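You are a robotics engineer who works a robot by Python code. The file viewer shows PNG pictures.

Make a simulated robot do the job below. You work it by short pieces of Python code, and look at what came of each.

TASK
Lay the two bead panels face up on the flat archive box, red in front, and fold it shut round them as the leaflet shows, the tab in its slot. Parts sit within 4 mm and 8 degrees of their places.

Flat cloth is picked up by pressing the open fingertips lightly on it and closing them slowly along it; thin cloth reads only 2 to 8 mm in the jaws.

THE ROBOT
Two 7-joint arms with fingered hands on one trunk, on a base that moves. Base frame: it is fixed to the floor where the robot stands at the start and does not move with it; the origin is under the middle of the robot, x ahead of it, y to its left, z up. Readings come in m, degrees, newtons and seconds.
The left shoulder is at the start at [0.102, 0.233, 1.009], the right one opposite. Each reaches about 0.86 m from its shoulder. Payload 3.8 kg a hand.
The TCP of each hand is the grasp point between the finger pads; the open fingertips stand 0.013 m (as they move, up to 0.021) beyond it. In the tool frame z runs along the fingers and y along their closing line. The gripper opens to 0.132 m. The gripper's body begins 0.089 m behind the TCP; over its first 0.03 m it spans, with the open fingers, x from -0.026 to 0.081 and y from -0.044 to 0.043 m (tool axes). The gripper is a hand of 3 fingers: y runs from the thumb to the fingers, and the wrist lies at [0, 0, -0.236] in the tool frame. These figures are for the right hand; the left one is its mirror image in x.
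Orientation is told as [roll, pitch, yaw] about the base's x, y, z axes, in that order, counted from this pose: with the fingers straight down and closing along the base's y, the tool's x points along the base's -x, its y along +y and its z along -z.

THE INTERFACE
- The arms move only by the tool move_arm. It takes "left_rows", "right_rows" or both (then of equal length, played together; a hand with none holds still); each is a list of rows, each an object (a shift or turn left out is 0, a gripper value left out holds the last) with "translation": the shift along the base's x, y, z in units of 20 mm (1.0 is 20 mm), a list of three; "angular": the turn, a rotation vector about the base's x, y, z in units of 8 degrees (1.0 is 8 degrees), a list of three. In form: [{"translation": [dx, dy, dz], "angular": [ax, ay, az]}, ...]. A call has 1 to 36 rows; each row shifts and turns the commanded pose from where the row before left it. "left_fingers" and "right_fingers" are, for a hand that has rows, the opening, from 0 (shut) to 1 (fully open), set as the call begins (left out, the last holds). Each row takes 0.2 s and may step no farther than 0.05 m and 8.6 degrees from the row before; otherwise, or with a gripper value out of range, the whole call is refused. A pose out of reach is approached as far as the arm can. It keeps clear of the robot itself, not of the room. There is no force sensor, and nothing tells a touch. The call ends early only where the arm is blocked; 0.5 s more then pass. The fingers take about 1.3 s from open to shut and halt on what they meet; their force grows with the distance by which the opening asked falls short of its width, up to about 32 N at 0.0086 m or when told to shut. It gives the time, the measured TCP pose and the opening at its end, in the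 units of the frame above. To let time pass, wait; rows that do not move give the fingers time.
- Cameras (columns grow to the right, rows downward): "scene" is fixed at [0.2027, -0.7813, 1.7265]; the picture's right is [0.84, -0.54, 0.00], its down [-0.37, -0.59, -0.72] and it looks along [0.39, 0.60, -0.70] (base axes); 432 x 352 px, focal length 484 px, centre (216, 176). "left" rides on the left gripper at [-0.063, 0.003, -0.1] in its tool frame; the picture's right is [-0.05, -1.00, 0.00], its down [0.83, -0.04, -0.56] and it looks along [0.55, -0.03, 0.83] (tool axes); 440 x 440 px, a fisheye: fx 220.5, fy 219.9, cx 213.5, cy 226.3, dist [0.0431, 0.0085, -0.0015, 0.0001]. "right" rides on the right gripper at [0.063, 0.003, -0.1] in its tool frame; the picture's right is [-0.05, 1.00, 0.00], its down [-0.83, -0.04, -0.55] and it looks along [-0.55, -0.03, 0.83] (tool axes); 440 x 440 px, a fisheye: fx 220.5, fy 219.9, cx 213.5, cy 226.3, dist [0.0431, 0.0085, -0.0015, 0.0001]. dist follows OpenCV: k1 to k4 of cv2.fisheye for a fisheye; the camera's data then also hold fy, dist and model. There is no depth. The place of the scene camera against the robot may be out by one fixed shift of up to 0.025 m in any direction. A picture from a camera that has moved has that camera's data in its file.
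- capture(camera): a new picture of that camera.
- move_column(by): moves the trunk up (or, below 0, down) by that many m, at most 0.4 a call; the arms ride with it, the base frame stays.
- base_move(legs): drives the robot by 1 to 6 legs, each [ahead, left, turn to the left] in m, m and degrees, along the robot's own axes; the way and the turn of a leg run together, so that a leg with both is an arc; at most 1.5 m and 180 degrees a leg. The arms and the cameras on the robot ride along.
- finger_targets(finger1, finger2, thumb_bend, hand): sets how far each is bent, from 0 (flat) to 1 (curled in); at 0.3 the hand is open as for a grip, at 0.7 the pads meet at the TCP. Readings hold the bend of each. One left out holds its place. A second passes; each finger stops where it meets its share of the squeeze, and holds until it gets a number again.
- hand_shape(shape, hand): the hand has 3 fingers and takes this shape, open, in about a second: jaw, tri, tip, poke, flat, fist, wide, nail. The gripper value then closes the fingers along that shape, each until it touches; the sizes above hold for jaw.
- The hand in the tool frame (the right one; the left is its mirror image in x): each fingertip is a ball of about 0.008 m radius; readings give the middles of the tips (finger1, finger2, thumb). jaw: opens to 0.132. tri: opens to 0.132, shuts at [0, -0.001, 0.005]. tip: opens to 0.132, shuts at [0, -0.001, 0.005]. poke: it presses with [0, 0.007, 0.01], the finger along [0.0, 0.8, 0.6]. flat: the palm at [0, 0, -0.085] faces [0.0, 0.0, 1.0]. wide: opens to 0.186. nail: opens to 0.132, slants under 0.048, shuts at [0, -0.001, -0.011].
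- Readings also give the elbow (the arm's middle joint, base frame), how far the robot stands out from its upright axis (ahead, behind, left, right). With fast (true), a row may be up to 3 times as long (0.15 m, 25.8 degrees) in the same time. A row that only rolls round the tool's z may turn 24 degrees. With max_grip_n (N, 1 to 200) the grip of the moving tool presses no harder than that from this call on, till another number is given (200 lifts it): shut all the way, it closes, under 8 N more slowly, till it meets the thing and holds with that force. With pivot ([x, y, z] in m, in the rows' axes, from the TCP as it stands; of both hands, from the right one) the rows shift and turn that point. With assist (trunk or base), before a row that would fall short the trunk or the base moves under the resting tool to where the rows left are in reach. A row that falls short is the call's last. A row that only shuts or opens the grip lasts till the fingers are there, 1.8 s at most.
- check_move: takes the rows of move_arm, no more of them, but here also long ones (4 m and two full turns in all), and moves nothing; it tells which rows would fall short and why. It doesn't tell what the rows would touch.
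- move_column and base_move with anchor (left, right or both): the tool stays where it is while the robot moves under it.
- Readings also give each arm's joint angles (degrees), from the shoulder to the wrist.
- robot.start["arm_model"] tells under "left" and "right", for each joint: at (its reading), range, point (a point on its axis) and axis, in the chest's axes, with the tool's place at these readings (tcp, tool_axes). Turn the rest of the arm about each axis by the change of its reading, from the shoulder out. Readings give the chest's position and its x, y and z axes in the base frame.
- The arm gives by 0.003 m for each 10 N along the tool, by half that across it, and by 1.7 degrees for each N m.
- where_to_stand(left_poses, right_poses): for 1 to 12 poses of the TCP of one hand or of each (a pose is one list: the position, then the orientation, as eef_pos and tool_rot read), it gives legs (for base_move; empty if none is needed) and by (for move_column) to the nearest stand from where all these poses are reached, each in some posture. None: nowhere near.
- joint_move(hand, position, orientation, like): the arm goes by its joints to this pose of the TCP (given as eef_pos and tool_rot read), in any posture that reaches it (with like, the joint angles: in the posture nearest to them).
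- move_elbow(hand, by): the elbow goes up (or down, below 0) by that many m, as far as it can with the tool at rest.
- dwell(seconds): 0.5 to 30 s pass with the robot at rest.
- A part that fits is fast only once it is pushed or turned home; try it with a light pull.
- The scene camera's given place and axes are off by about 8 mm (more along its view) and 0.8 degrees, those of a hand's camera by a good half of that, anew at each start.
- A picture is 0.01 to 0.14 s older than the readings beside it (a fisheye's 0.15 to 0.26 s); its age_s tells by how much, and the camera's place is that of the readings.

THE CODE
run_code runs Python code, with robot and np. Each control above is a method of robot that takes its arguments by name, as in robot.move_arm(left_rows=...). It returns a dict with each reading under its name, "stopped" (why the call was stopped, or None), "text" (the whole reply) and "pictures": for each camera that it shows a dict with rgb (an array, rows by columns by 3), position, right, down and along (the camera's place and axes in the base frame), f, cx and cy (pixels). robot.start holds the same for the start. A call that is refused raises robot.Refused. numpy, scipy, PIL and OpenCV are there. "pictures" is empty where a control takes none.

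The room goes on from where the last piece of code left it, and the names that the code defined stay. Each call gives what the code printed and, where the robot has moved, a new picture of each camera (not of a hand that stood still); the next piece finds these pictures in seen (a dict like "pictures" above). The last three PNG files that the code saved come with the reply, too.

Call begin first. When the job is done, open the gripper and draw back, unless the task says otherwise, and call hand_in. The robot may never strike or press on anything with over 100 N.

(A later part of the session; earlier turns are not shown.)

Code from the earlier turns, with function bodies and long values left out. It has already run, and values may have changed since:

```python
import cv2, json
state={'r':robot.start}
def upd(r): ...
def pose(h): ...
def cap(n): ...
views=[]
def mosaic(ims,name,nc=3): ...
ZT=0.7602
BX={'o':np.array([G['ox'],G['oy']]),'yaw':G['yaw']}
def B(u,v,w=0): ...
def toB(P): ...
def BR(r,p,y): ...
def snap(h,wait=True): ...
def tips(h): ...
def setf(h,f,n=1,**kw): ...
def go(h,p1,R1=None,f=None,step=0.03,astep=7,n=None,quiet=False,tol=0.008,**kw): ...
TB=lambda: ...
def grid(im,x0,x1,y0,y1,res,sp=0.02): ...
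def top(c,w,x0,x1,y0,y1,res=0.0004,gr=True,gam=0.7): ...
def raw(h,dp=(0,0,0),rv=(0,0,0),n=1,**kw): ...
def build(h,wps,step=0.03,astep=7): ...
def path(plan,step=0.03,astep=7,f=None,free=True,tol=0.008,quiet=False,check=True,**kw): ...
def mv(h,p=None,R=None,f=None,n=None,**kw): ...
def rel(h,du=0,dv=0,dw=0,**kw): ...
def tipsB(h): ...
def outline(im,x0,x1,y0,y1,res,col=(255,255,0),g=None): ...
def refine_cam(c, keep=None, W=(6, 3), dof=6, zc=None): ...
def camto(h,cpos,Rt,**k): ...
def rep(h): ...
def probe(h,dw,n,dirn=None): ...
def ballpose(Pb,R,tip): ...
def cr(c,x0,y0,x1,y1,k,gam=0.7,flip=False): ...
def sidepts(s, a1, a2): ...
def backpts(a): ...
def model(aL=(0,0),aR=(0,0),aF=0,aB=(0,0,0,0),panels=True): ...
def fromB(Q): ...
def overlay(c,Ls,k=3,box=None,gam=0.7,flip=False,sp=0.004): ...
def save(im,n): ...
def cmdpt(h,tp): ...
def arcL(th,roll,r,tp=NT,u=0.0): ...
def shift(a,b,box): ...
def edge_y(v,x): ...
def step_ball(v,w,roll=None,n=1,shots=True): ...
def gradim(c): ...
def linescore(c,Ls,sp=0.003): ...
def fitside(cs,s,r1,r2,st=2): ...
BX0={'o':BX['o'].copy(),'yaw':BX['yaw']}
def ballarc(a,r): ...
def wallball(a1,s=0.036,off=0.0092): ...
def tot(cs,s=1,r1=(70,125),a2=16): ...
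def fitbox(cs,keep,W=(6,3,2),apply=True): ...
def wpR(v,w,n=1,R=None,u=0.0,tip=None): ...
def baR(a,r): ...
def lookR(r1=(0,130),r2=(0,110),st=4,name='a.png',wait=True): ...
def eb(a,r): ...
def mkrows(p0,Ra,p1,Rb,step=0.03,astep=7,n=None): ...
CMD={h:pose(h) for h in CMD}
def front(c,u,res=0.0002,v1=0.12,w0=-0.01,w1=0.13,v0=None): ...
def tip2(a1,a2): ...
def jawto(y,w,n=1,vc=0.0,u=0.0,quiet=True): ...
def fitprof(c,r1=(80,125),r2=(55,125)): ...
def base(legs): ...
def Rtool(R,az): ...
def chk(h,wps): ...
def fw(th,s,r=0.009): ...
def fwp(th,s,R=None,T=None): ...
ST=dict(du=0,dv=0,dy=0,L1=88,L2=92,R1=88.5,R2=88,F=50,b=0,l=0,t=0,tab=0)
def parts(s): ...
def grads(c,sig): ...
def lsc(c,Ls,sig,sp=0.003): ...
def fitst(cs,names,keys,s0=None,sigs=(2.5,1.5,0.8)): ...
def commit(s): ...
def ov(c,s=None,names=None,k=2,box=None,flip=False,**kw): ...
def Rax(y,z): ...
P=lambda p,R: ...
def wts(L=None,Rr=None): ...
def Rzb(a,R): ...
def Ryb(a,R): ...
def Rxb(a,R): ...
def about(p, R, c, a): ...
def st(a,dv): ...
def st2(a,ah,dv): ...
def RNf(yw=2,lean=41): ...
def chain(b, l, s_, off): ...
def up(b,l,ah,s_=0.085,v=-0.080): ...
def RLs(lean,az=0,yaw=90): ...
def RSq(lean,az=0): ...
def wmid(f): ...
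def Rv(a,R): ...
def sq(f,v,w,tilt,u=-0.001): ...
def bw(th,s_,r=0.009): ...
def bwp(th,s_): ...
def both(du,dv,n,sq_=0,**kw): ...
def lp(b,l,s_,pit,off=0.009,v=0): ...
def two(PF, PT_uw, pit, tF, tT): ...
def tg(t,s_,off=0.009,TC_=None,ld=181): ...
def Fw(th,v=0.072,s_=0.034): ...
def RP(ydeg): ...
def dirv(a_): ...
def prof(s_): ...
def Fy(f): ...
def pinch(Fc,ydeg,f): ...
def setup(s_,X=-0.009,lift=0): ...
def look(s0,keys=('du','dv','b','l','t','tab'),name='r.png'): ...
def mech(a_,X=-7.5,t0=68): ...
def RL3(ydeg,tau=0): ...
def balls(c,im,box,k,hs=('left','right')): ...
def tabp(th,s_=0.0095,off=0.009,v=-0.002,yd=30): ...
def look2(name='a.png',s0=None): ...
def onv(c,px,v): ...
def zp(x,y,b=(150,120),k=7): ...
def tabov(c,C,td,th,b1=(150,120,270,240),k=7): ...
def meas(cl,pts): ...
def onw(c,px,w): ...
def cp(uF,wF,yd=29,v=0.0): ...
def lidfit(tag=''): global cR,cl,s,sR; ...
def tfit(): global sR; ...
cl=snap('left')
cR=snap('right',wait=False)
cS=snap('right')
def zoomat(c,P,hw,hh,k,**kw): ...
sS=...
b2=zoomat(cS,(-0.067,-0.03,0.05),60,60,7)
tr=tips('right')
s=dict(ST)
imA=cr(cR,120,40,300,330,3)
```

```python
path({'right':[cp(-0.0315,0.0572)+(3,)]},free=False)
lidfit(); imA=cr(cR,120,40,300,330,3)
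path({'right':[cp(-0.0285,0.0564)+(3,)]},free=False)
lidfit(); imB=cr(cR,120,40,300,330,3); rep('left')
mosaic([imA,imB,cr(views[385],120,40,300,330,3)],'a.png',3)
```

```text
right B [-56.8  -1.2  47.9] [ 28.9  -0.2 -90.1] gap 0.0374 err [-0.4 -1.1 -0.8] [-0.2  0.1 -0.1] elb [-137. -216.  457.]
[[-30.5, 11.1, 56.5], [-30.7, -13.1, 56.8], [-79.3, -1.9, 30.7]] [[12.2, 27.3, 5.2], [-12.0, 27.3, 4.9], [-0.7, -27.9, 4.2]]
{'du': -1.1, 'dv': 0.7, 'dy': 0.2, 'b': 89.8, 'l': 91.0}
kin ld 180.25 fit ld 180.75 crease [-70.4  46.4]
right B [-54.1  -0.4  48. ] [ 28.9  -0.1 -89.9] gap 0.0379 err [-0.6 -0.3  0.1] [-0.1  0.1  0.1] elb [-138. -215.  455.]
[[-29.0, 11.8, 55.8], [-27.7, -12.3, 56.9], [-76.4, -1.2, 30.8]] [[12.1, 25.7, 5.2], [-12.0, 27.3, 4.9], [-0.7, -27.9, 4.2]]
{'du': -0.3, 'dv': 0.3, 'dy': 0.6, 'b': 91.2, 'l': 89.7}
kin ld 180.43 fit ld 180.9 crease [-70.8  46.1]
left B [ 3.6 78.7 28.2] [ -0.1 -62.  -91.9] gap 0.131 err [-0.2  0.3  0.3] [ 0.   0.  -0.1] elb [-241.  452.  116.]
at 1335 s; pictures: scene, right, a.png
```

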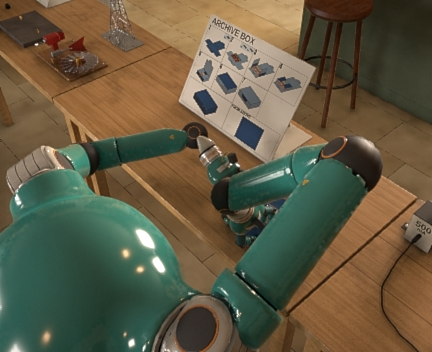

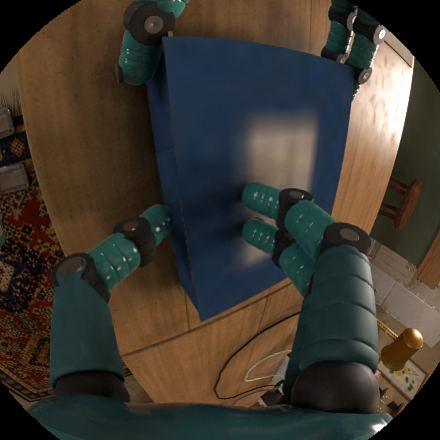

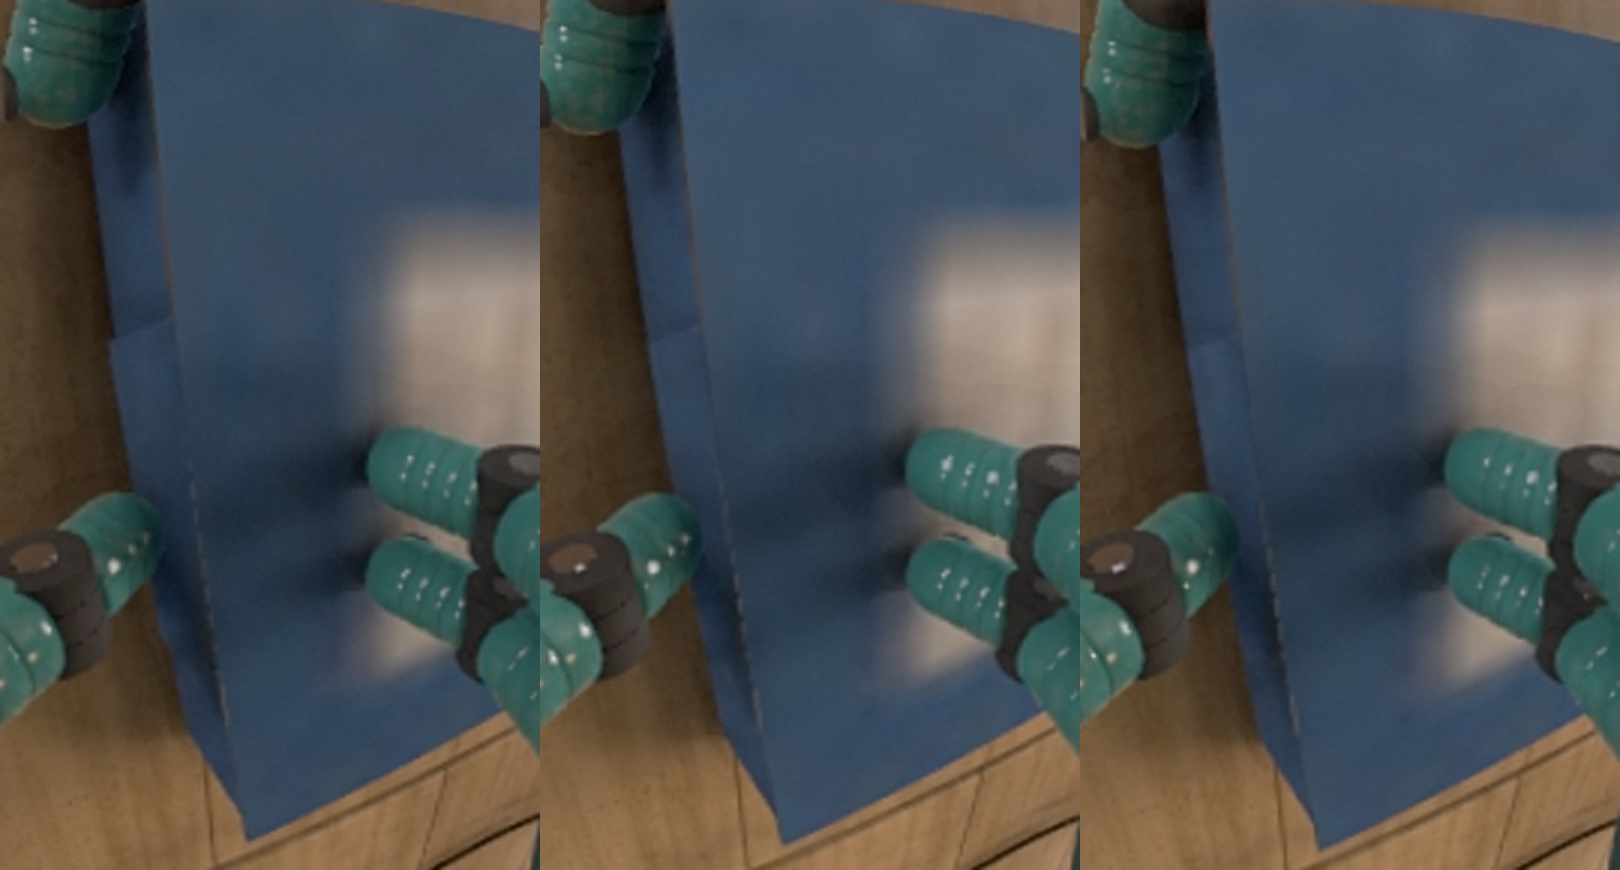

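```python
path({'right':[cp(-0.0268,0.0558)+(3,)]},free=False)
lidfit(); imA=cr(cR,120,40,300,330,3)
setf('left',0.80,n=3,max_grip_n=200); setf('left',1.0,n=3)
lidfit(); imB=cr(cR,120,40,300,330,3); rep('left'); rep('right')
upd(robot.dwell(seconds=30))
lidfit()
mosaic([imA,imB,cr(cR,120,40,300,330,3)],'a.png',3)
```

```text
right B [-52.4  -1.1  48.6] [ 28.9  -0.2 -89.9] gap 0.0369 err [-0.6 -1.   1.3] [-0.2  0.1  0.1] elb [-135. -220.  456.]
[[-26.2, 10.7, 57.0], [-25.8, -13.1, 57.2], [-74.5, -1.9, 31.2]] [[11.8, 26.9, 4.8], [-12.0, 27.3, 4.9], [-0.7, -27.9, 4.2]]
{'du': -0.6, 'dv': -1.0, 'dy': 0.5, 'b': 88.5, 'l': 91.7}
kin ld 180.0 fit ld 180.19 crease [-68.9  47.7]
[[-24.8, 11.4, 55.6], [-24.9, -11.4, 56.1], [-74.2, 0.9, 30.2]] [[10.8, 27.1, 5.3], [-12.0, 27.3, 4.9], [0.3, -28.4, 3.6]]
{'du': 5.7, 'dv': 0.6, 'dy': 1.1, 'b': 92.8, 'l': 88.2}
kin ld 180.8 fit ld 181.07 crease [-66.1  45.6]
left B [ 4.5 79.  28.3] [  0.1 -62.  -92.1] gap 0.1845 err [0.8 0.6 0.4] [-0.  -0.  -0.1] elb [-241.  452.  116.]
right B [-51.1   0.6  47.1] [ 29.   -0.1 -90.1] gap 0.0377 err [ 0.7  0.6 -0.2] [-0.1  0.  -0.1] elb [-135. -220.  456.]
[[-26.1, 11.2, 55.3], [-25.6, -12.3, 56.8], [-74.9, 0.0, 30.8]] [[11.5, 26.1, 5.9], [-12.0, 27.3, 4.9], [0.3, -28.4, 3.6]]
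{'du': 6.5, 'dv': 0.8, 'dy': 1.1, 'b': 93.0, 'l': 88.2}
kin ld 180.64 fit ld 181.16 crease [-65.5  45.4]
at 1370 s; pictures: scene, left, a.png
```

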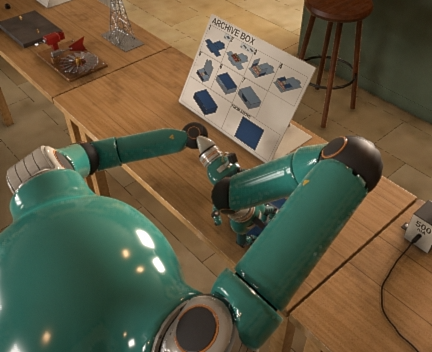

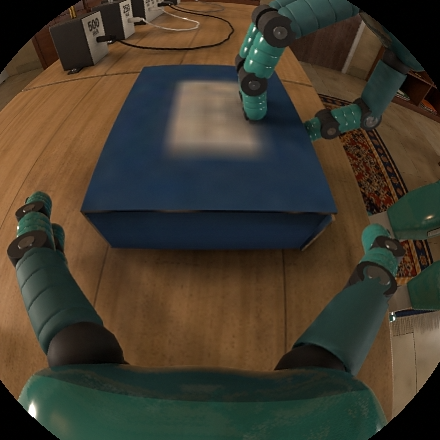

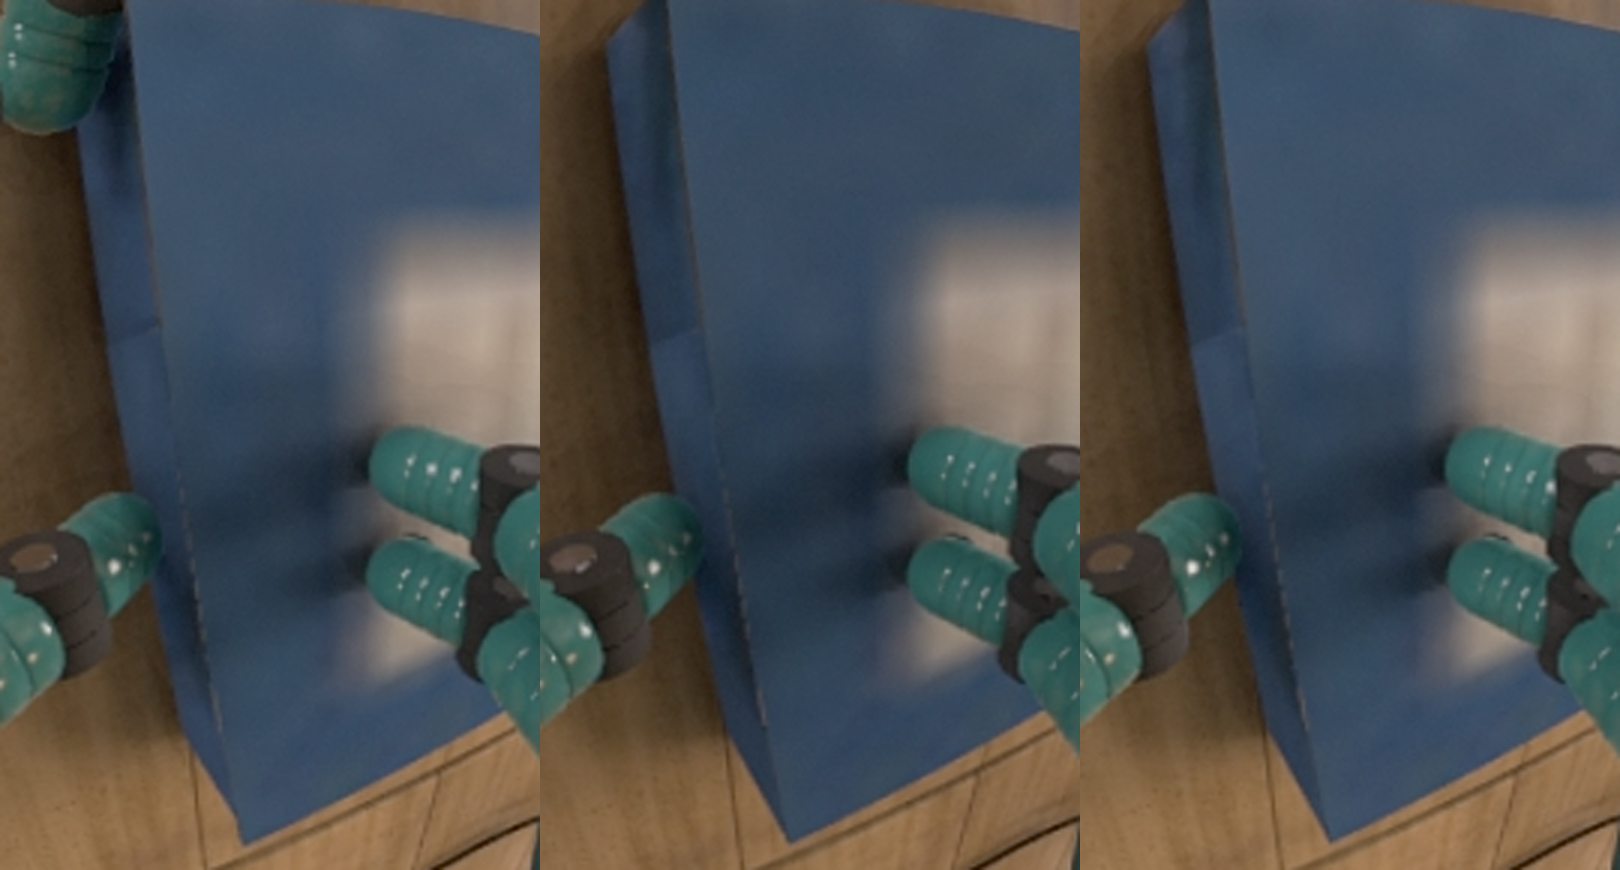

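```python
CMD['left']=pose('left')
path({'left':[(B(0.003,0.12,0.05),RSq(62),4),(B(-0.01,0.15,0.065),RSq(65),3)]})
upd(robot.hand_shape(shape='jaw',hand='left')); CMD['left']=pose('left')
for P_,ln in (((-0.085,0.125,0.045),72),((-0.085,0.13,0.05),68),((-0.075,0.13,0.06),65)):
    t_=chk('left',[(B(*P_),RSq(ln))]); print(t_[:120])
    if 'every row' in t_: break
path({'left':[(B(*P_),RSq(ln))]})
cl=snap('left')
b1=zoomat(cl,(-0.067,0.03,0.03),50,50,8)
mosaic([cr(cl,*b1,8,gam=0.5),cv2.resize(cr(cl,0,0,440,440,2),(800,800))],'a.png',2)
```

```text
left B [-13.2 150.6  65.4] [ -0.1 -64.7 -89.3] gap 0.1846 err [-3.2  0.6  0.4] [0.3 0.  0.6] elb [-283.  497.  135.]
every row is in reach
left fingertips at the last pose, as now bent (base frame): [[0.701, -0.094, 0.815], [0.699, -0.08
left B [-83.4 125.4  43.9] [ -0.2 -72.3 -90. ] gap 0.1318 err [ 1.6  0.4 -1.1] [-0.3  0.1 -0.2] elb [-346.  496.  103.]
at 1375 s; pictures: scene, left, a.png
```

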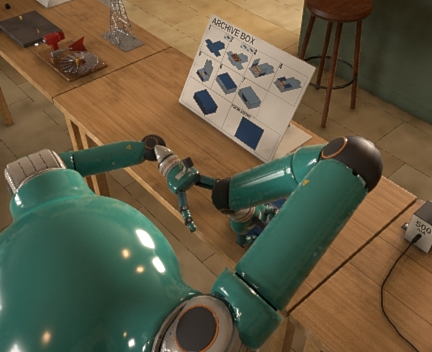

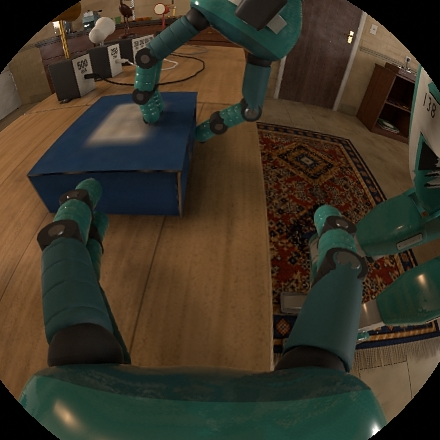

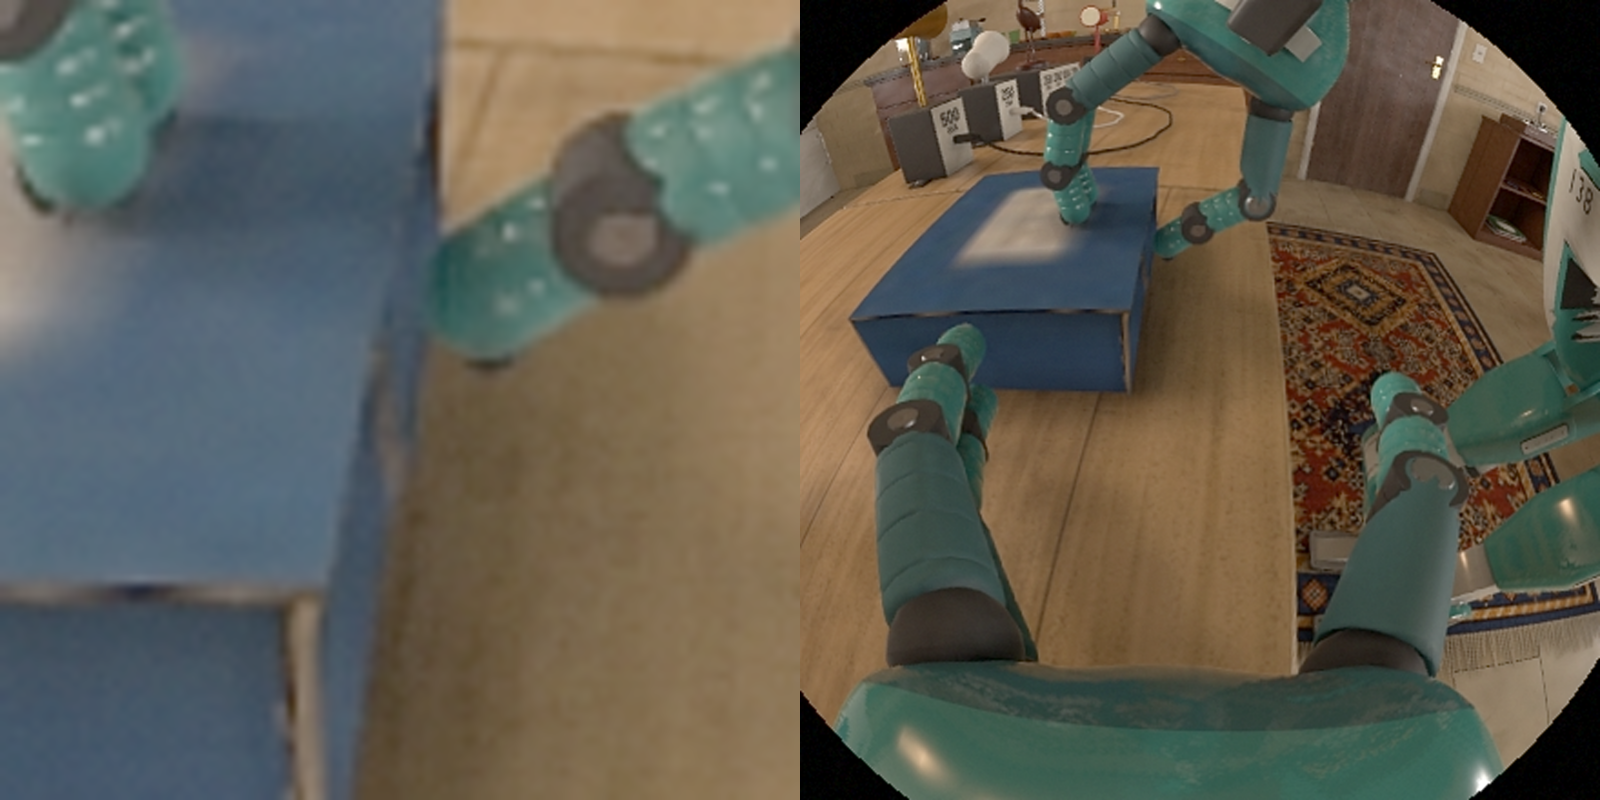

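```python
ims=[cr(cl,*b1,5,gam=0.5)]
setf('right',0.42,n=3)
CMD['right']=pose('right'); rel('right',du=-0.008,dw=0.012,n=3)
for dt in (0.5,5,25):
    upd(robot.dwell(seconds=dt)); cl=snap('left',wait=False); ims.append(cr(cl,*b1,5,gam=0.5))
cR=snap('right',wait=False)
mosaic(ims,'a.png',2)
```

```text
right B [-58.7  -1.6  58.5] [ 29.   -0.1 -90.1] gap 0.056 err [-0.3 -0.9  0.1] [ 0.1 -0.1  0. ] elb [-139. -217.  468.]
at 1407 s; pictures: scene, right, a.png
```

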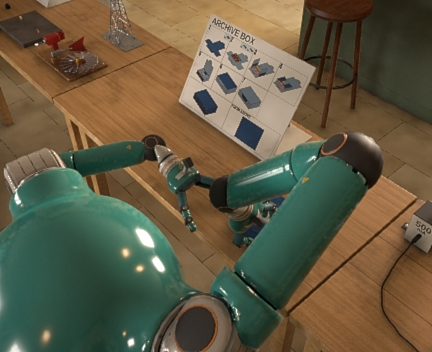

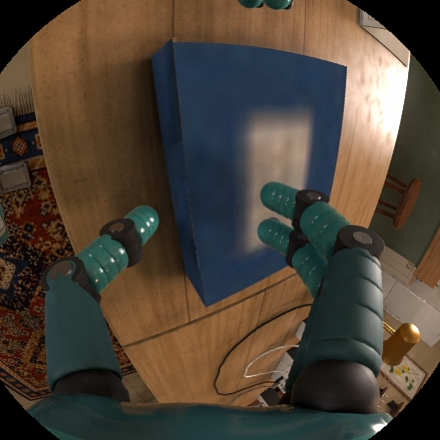

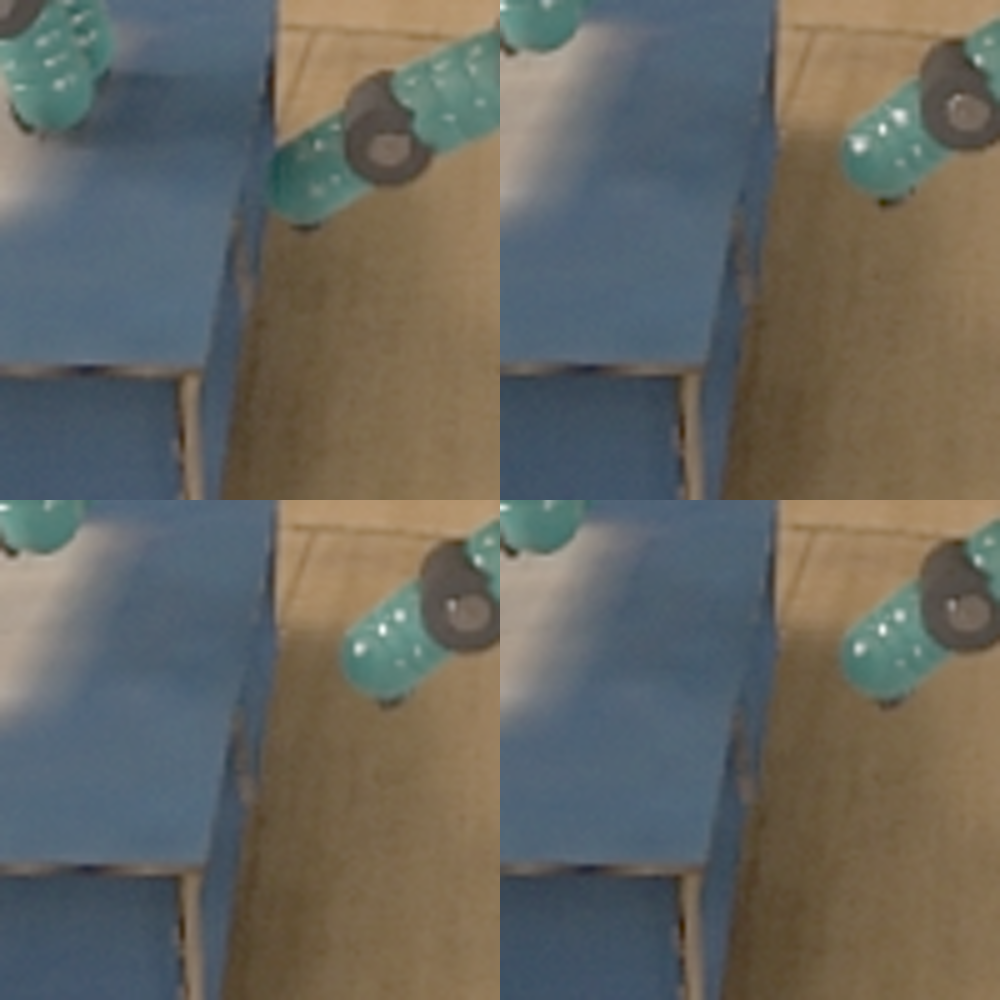

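```python
path({'left':[(B(-0.06,0.17,0.09),RSq(62))]})
mv('right',B(-0.085,0.0,0.11),RP(29))
mv('right',B(-0.10,-0.02,0.14),Ryb(-15,BR(0,0,-45)),f=0.9)
mv('right',B(-0.125,-0.03,0.10),BR(0,-15,0))
mv('right',B(-0.108,-0.015,0.03),BR(0,-38,0))
cF=snap('right')
mv('right',B(-0.135,-0.1,0.07),BR(0,-10,40))
mv('right',B(-0.095,-0.135,0.04),Rxb(33,BR(0,0,82)))
cS=snap('right')
b1=zoomat(cF,(-0.063,0,0.025),110,55,8); b2=zoomat(cS,(-0.063,-0.04,0.025),60,60,7)
save(cr(cF,*b1,8,gam=0.5,flip=True),'a.png')
sS=fitst([cS],['front','fbot','tongueR','tcrease','lidR','Rwbot'],['du','dv','dy','b','l','t','F'],dict(ST,du=1,dv=-3,b=88,l=92,t=88,F=88))
mosaic([cr(cS,*b2,7,gam=0.5,flip=True),ov(cS,sS,['front','tongueL','tongueR','lidL','lidR','tcrease','tabcrease','slot'],k=7,box=b2,flip=True)],'b.png',2)
```

```text
left B [-58.  169.2  91.3] [ -0.1 -61.8 -90. ] gap 0.1318 err [ 2.  -0.8  1.3] [ 0.2  0.  -0.1] elb [-317.  522.  163.]
right B [-85.4  -0.6 110.9] [ 29.3   0.2 -90. ] gap 0.056 err [-0.4 -0.6  0.9] [ 0.2 -0.3  0. ] elb [-159. -231.  507.]
right B [-100.   -19.2  139.9] [ 10.4 -10.3 -45.9] gap 0.1193 err [ 0.   0.8 -0.1] [-0.   0.4  0. ] elb [-178. -274.  526.]
right B [-125.9  -28.9   98.9] [  0.1 -14.9   0.3] gap 0.1193 err [-0.9  1.1 -1.1] [0.1 0.1 0.3] elb [-167. -266.  509.]
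right B [-108.6  -15.3   30.3] [  0.  -38.   -0.4] gap 0.1193 err [-0.6 -0.3  0.3] [-0.  -0.  -0.4] elb [-133. -172.  438.]
right B [-135.6  -99.9   70.4] [ 0.1 -9.8 40.1] gap 0.1193 err [-0.6  0.1  0.4] [-0.1  0.2  0.1] elb [-190. -342.  511.]
right B [ -96.4 -135.7   40.3] [  5.1 -33.   80.5] gap 0.1193 err [-1.4 -0.7  0.3] [ 0.3 -0.1 -0. ] elb [-241. -475.  396.]
{'du': 2.4, 'dv': -3.4, 'dy': 1.8, 'b': 72.4, 'l': 102.4, 't': 95.6, 'F': 88.3}
at 1419 s; pictures: scene, right, left, a.png, b.png
```

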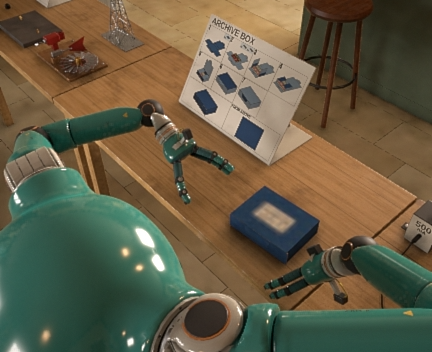

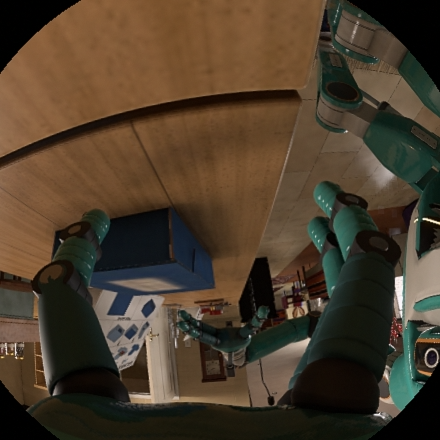

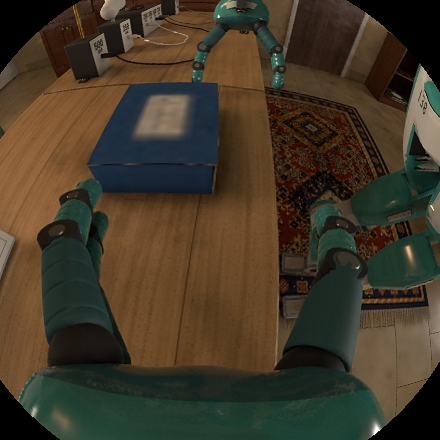

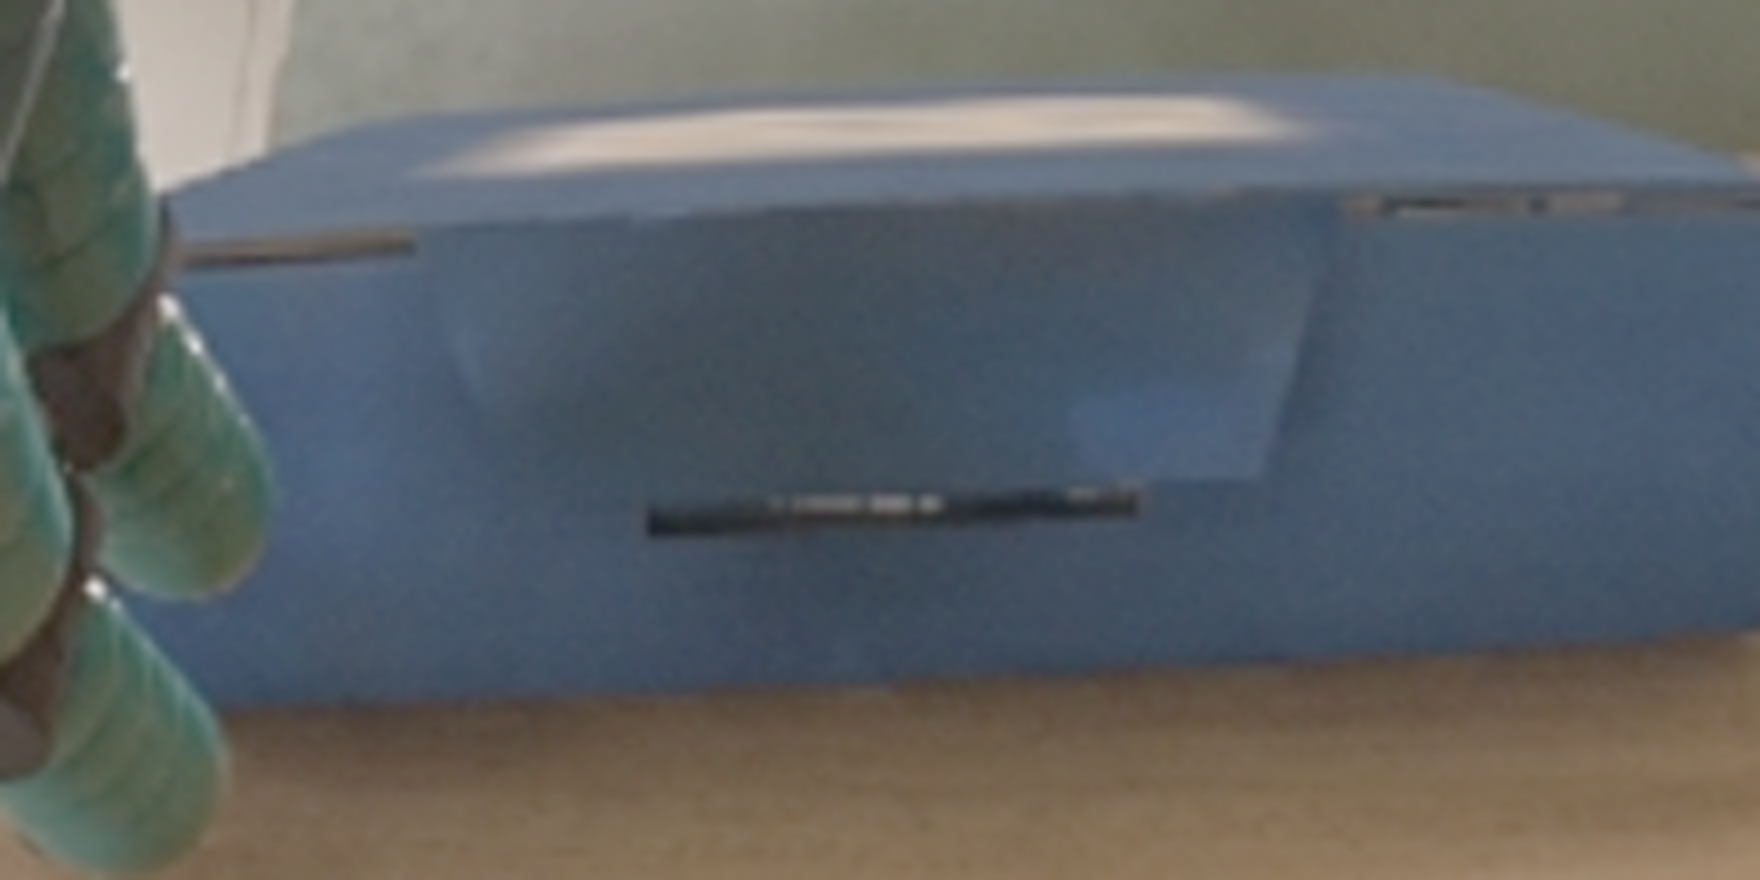

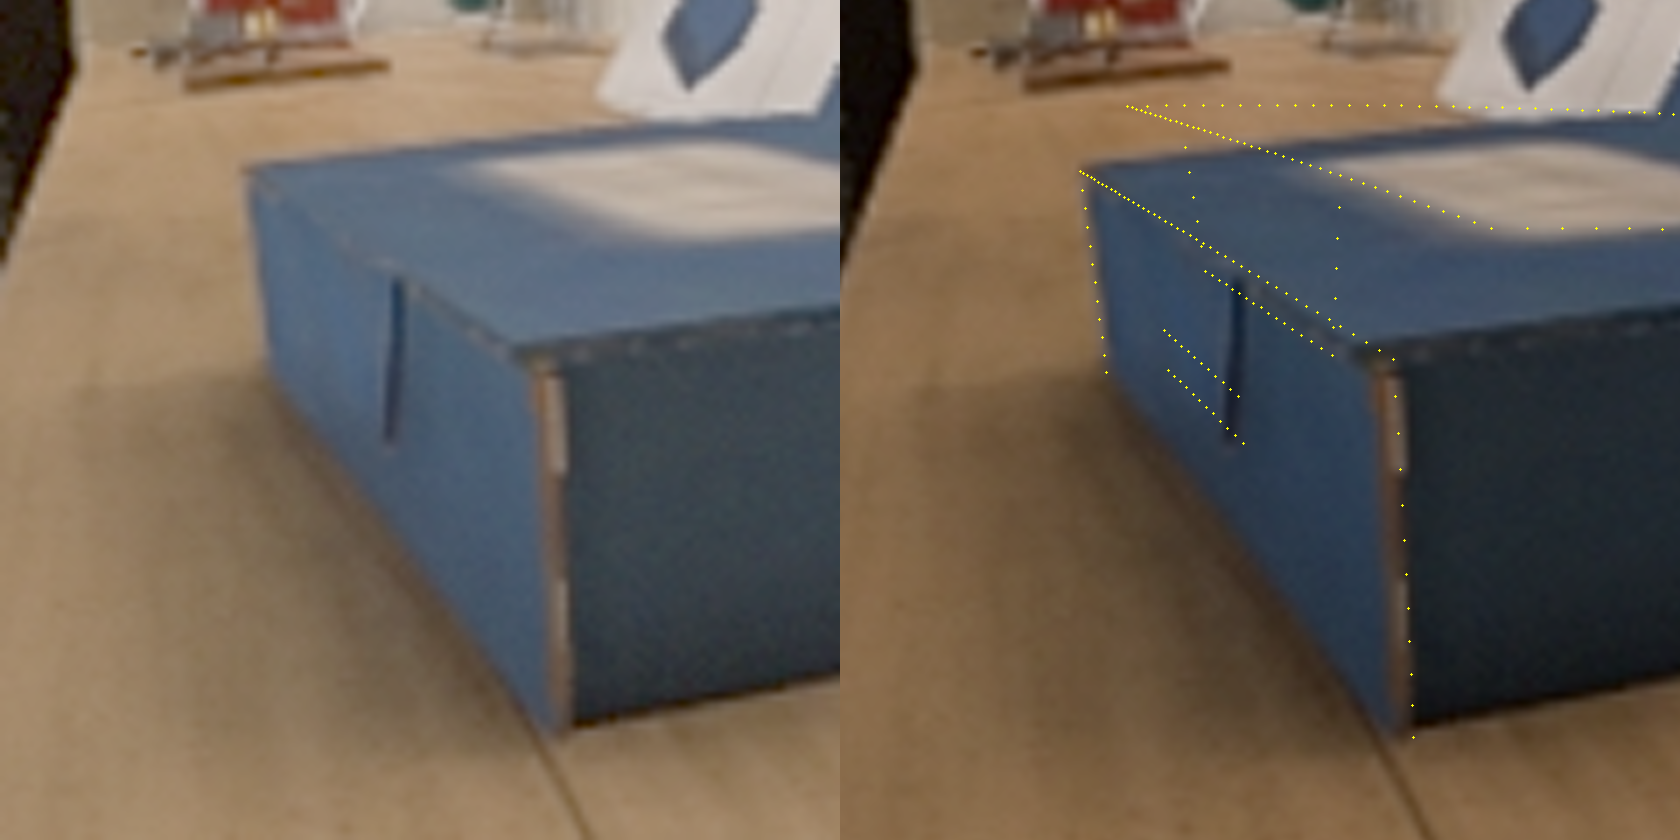

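```python
cl=snap('left',wait=False)
sL=fitst([cl],['lidL','lidR','lcrease','tcrease','Lwbot','backL'],['du','dv','dy','b','l'],dict(ST,du=3,dv=0,dy=1,b=88,l=92,F=88))
imL=ov(cl,sL,['lidL','lidR','lcrease','tcrease','Lwbot','backL','front'],k=6,box=(80,70,230,210))
commit(dict(ST,du=2.5,dv=-1.5,dy=1.3,b=sL['b'],l=sL['l'],t=88,F=88))
mv('right',B(-0.10,-0.135,0.05),Rxb(30,BR(0,0,80)))
c1=snap('right')
upd(robot.dwell(seconds=30)); upd(robot.dwell(seconds=30))
c2=snap('right',wait=False)
mosaic([cr(c,150,190,250,300,5.8,gam=0.5,flip=True) for c in (views[315],c1,c2)],'b.png',3)
d=np.abs(cv2.GaussianBlur(c1['rgb'].astype(np.float32),(0,0),1)-cv2.GaussianBlur(c2['rgb'].astype(np.float32),(0,0),1))[190:300,150:250].max(2); print('max diff',d.max(),d.mean())
mosaic([imL,cr(cl,80,70,230,210,6,gam=0.5)],'a.png',2)
```

```text
{'du': -0.2, 'dv': 0.4, 'dy': 1.1, 'b': 84.2, 'l': 96.2}
right B [ -99.1 -136.3   49.8] [  5.7 -29.2  78.7] gap 0.1193 err [ 0.9 -1.3 -0.2] [-0.3  0.   0.2] elb [-252. -463.  407.]
max diff 17.326305 4.0743866
at 1480 s; pictures: scene, right, b.png, a.png
```

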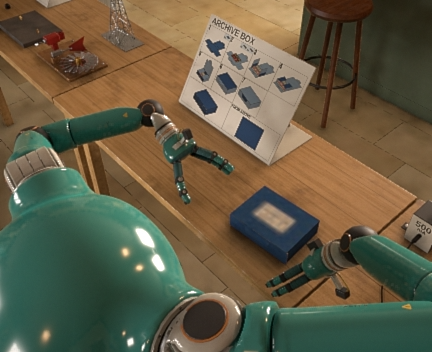

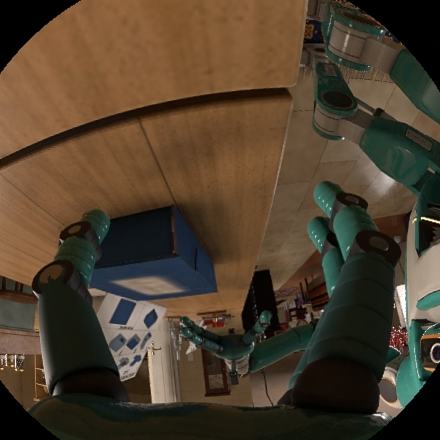

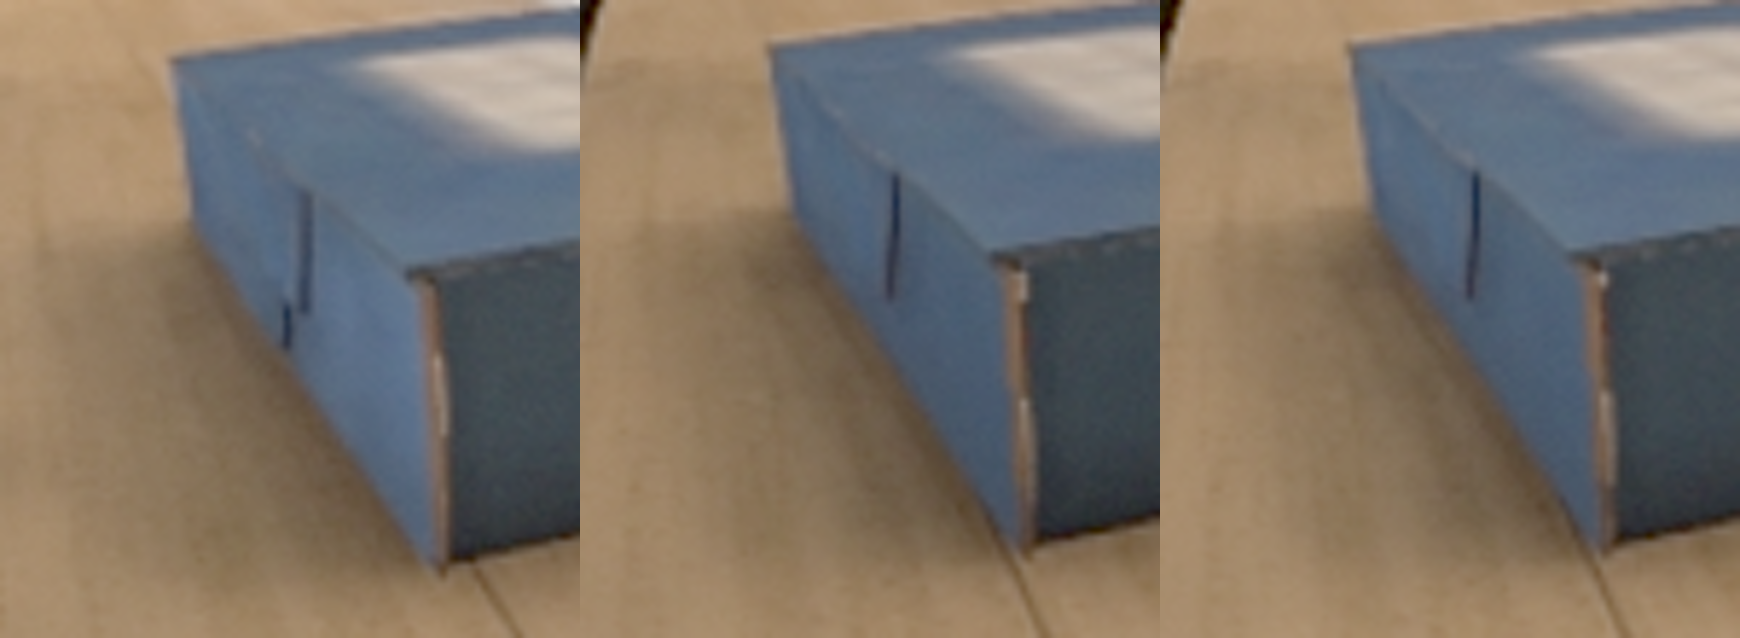

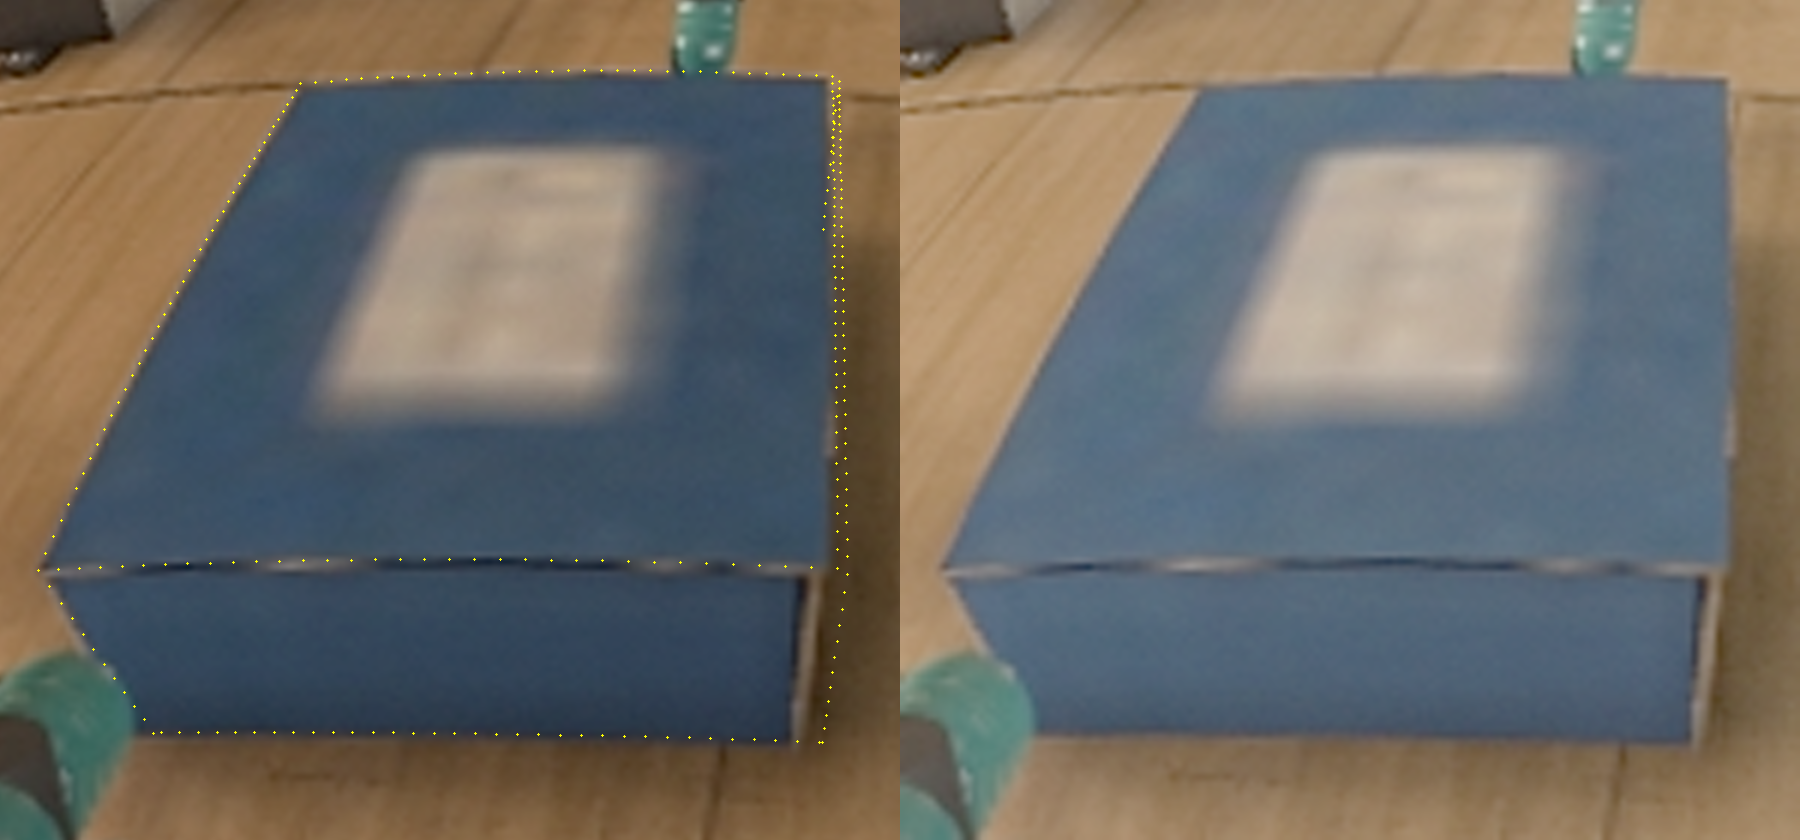

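```python
path({'left':[(B(-0.08,0.21,0.17),RSq(50))],'right':[(B(-0.11,-0.19,0.15),Rxb(25,BR(0,0,70)))]},f={'left':1.0,'right':1.0})
upd(robot.dwell(seconds=20))
cs=cap('scene'); cl=snap('left',wait=False); cR=snap('right',wait=False)
print('box offset from first place',(toB(np.r_[BX0['o'],ZT])*1000).round(1),BX['yaw']-BX0['yaw'])
s0=robot.start['pictures']['scene']
mosaic([cv2.resize(c['rgb'],None,fx=2,fy=2,interpolation=cv2.INTER_CUBIC) for c in (s0,cs)],'a.png',2)
mosaic([cr(cl,0,0,440,440,2),cr(cR,0,0,440,440,2,flip=True)],'b.png',2)
```

```text
left B [-80.3 210.7 170.8] [  0.  -49.9 -90. ] gap 0.1318 err [-0.3  0.7  0.8] [0.1 0.  0. ] elb [-315.  566.  258.]
right B [-111.1 -186.9  148.4] [  9.2 -23.3  67.7] gap 0.132 err [-1.1  3.1 -1.6] [-0.   0.2 -0.3] elb [-318. -489.  439.]
box offset from first place [ 1.9 10.3  0. ] 3.376140945155475
at 1502 s; pictures: scene, right, left, a.png, b.png
```

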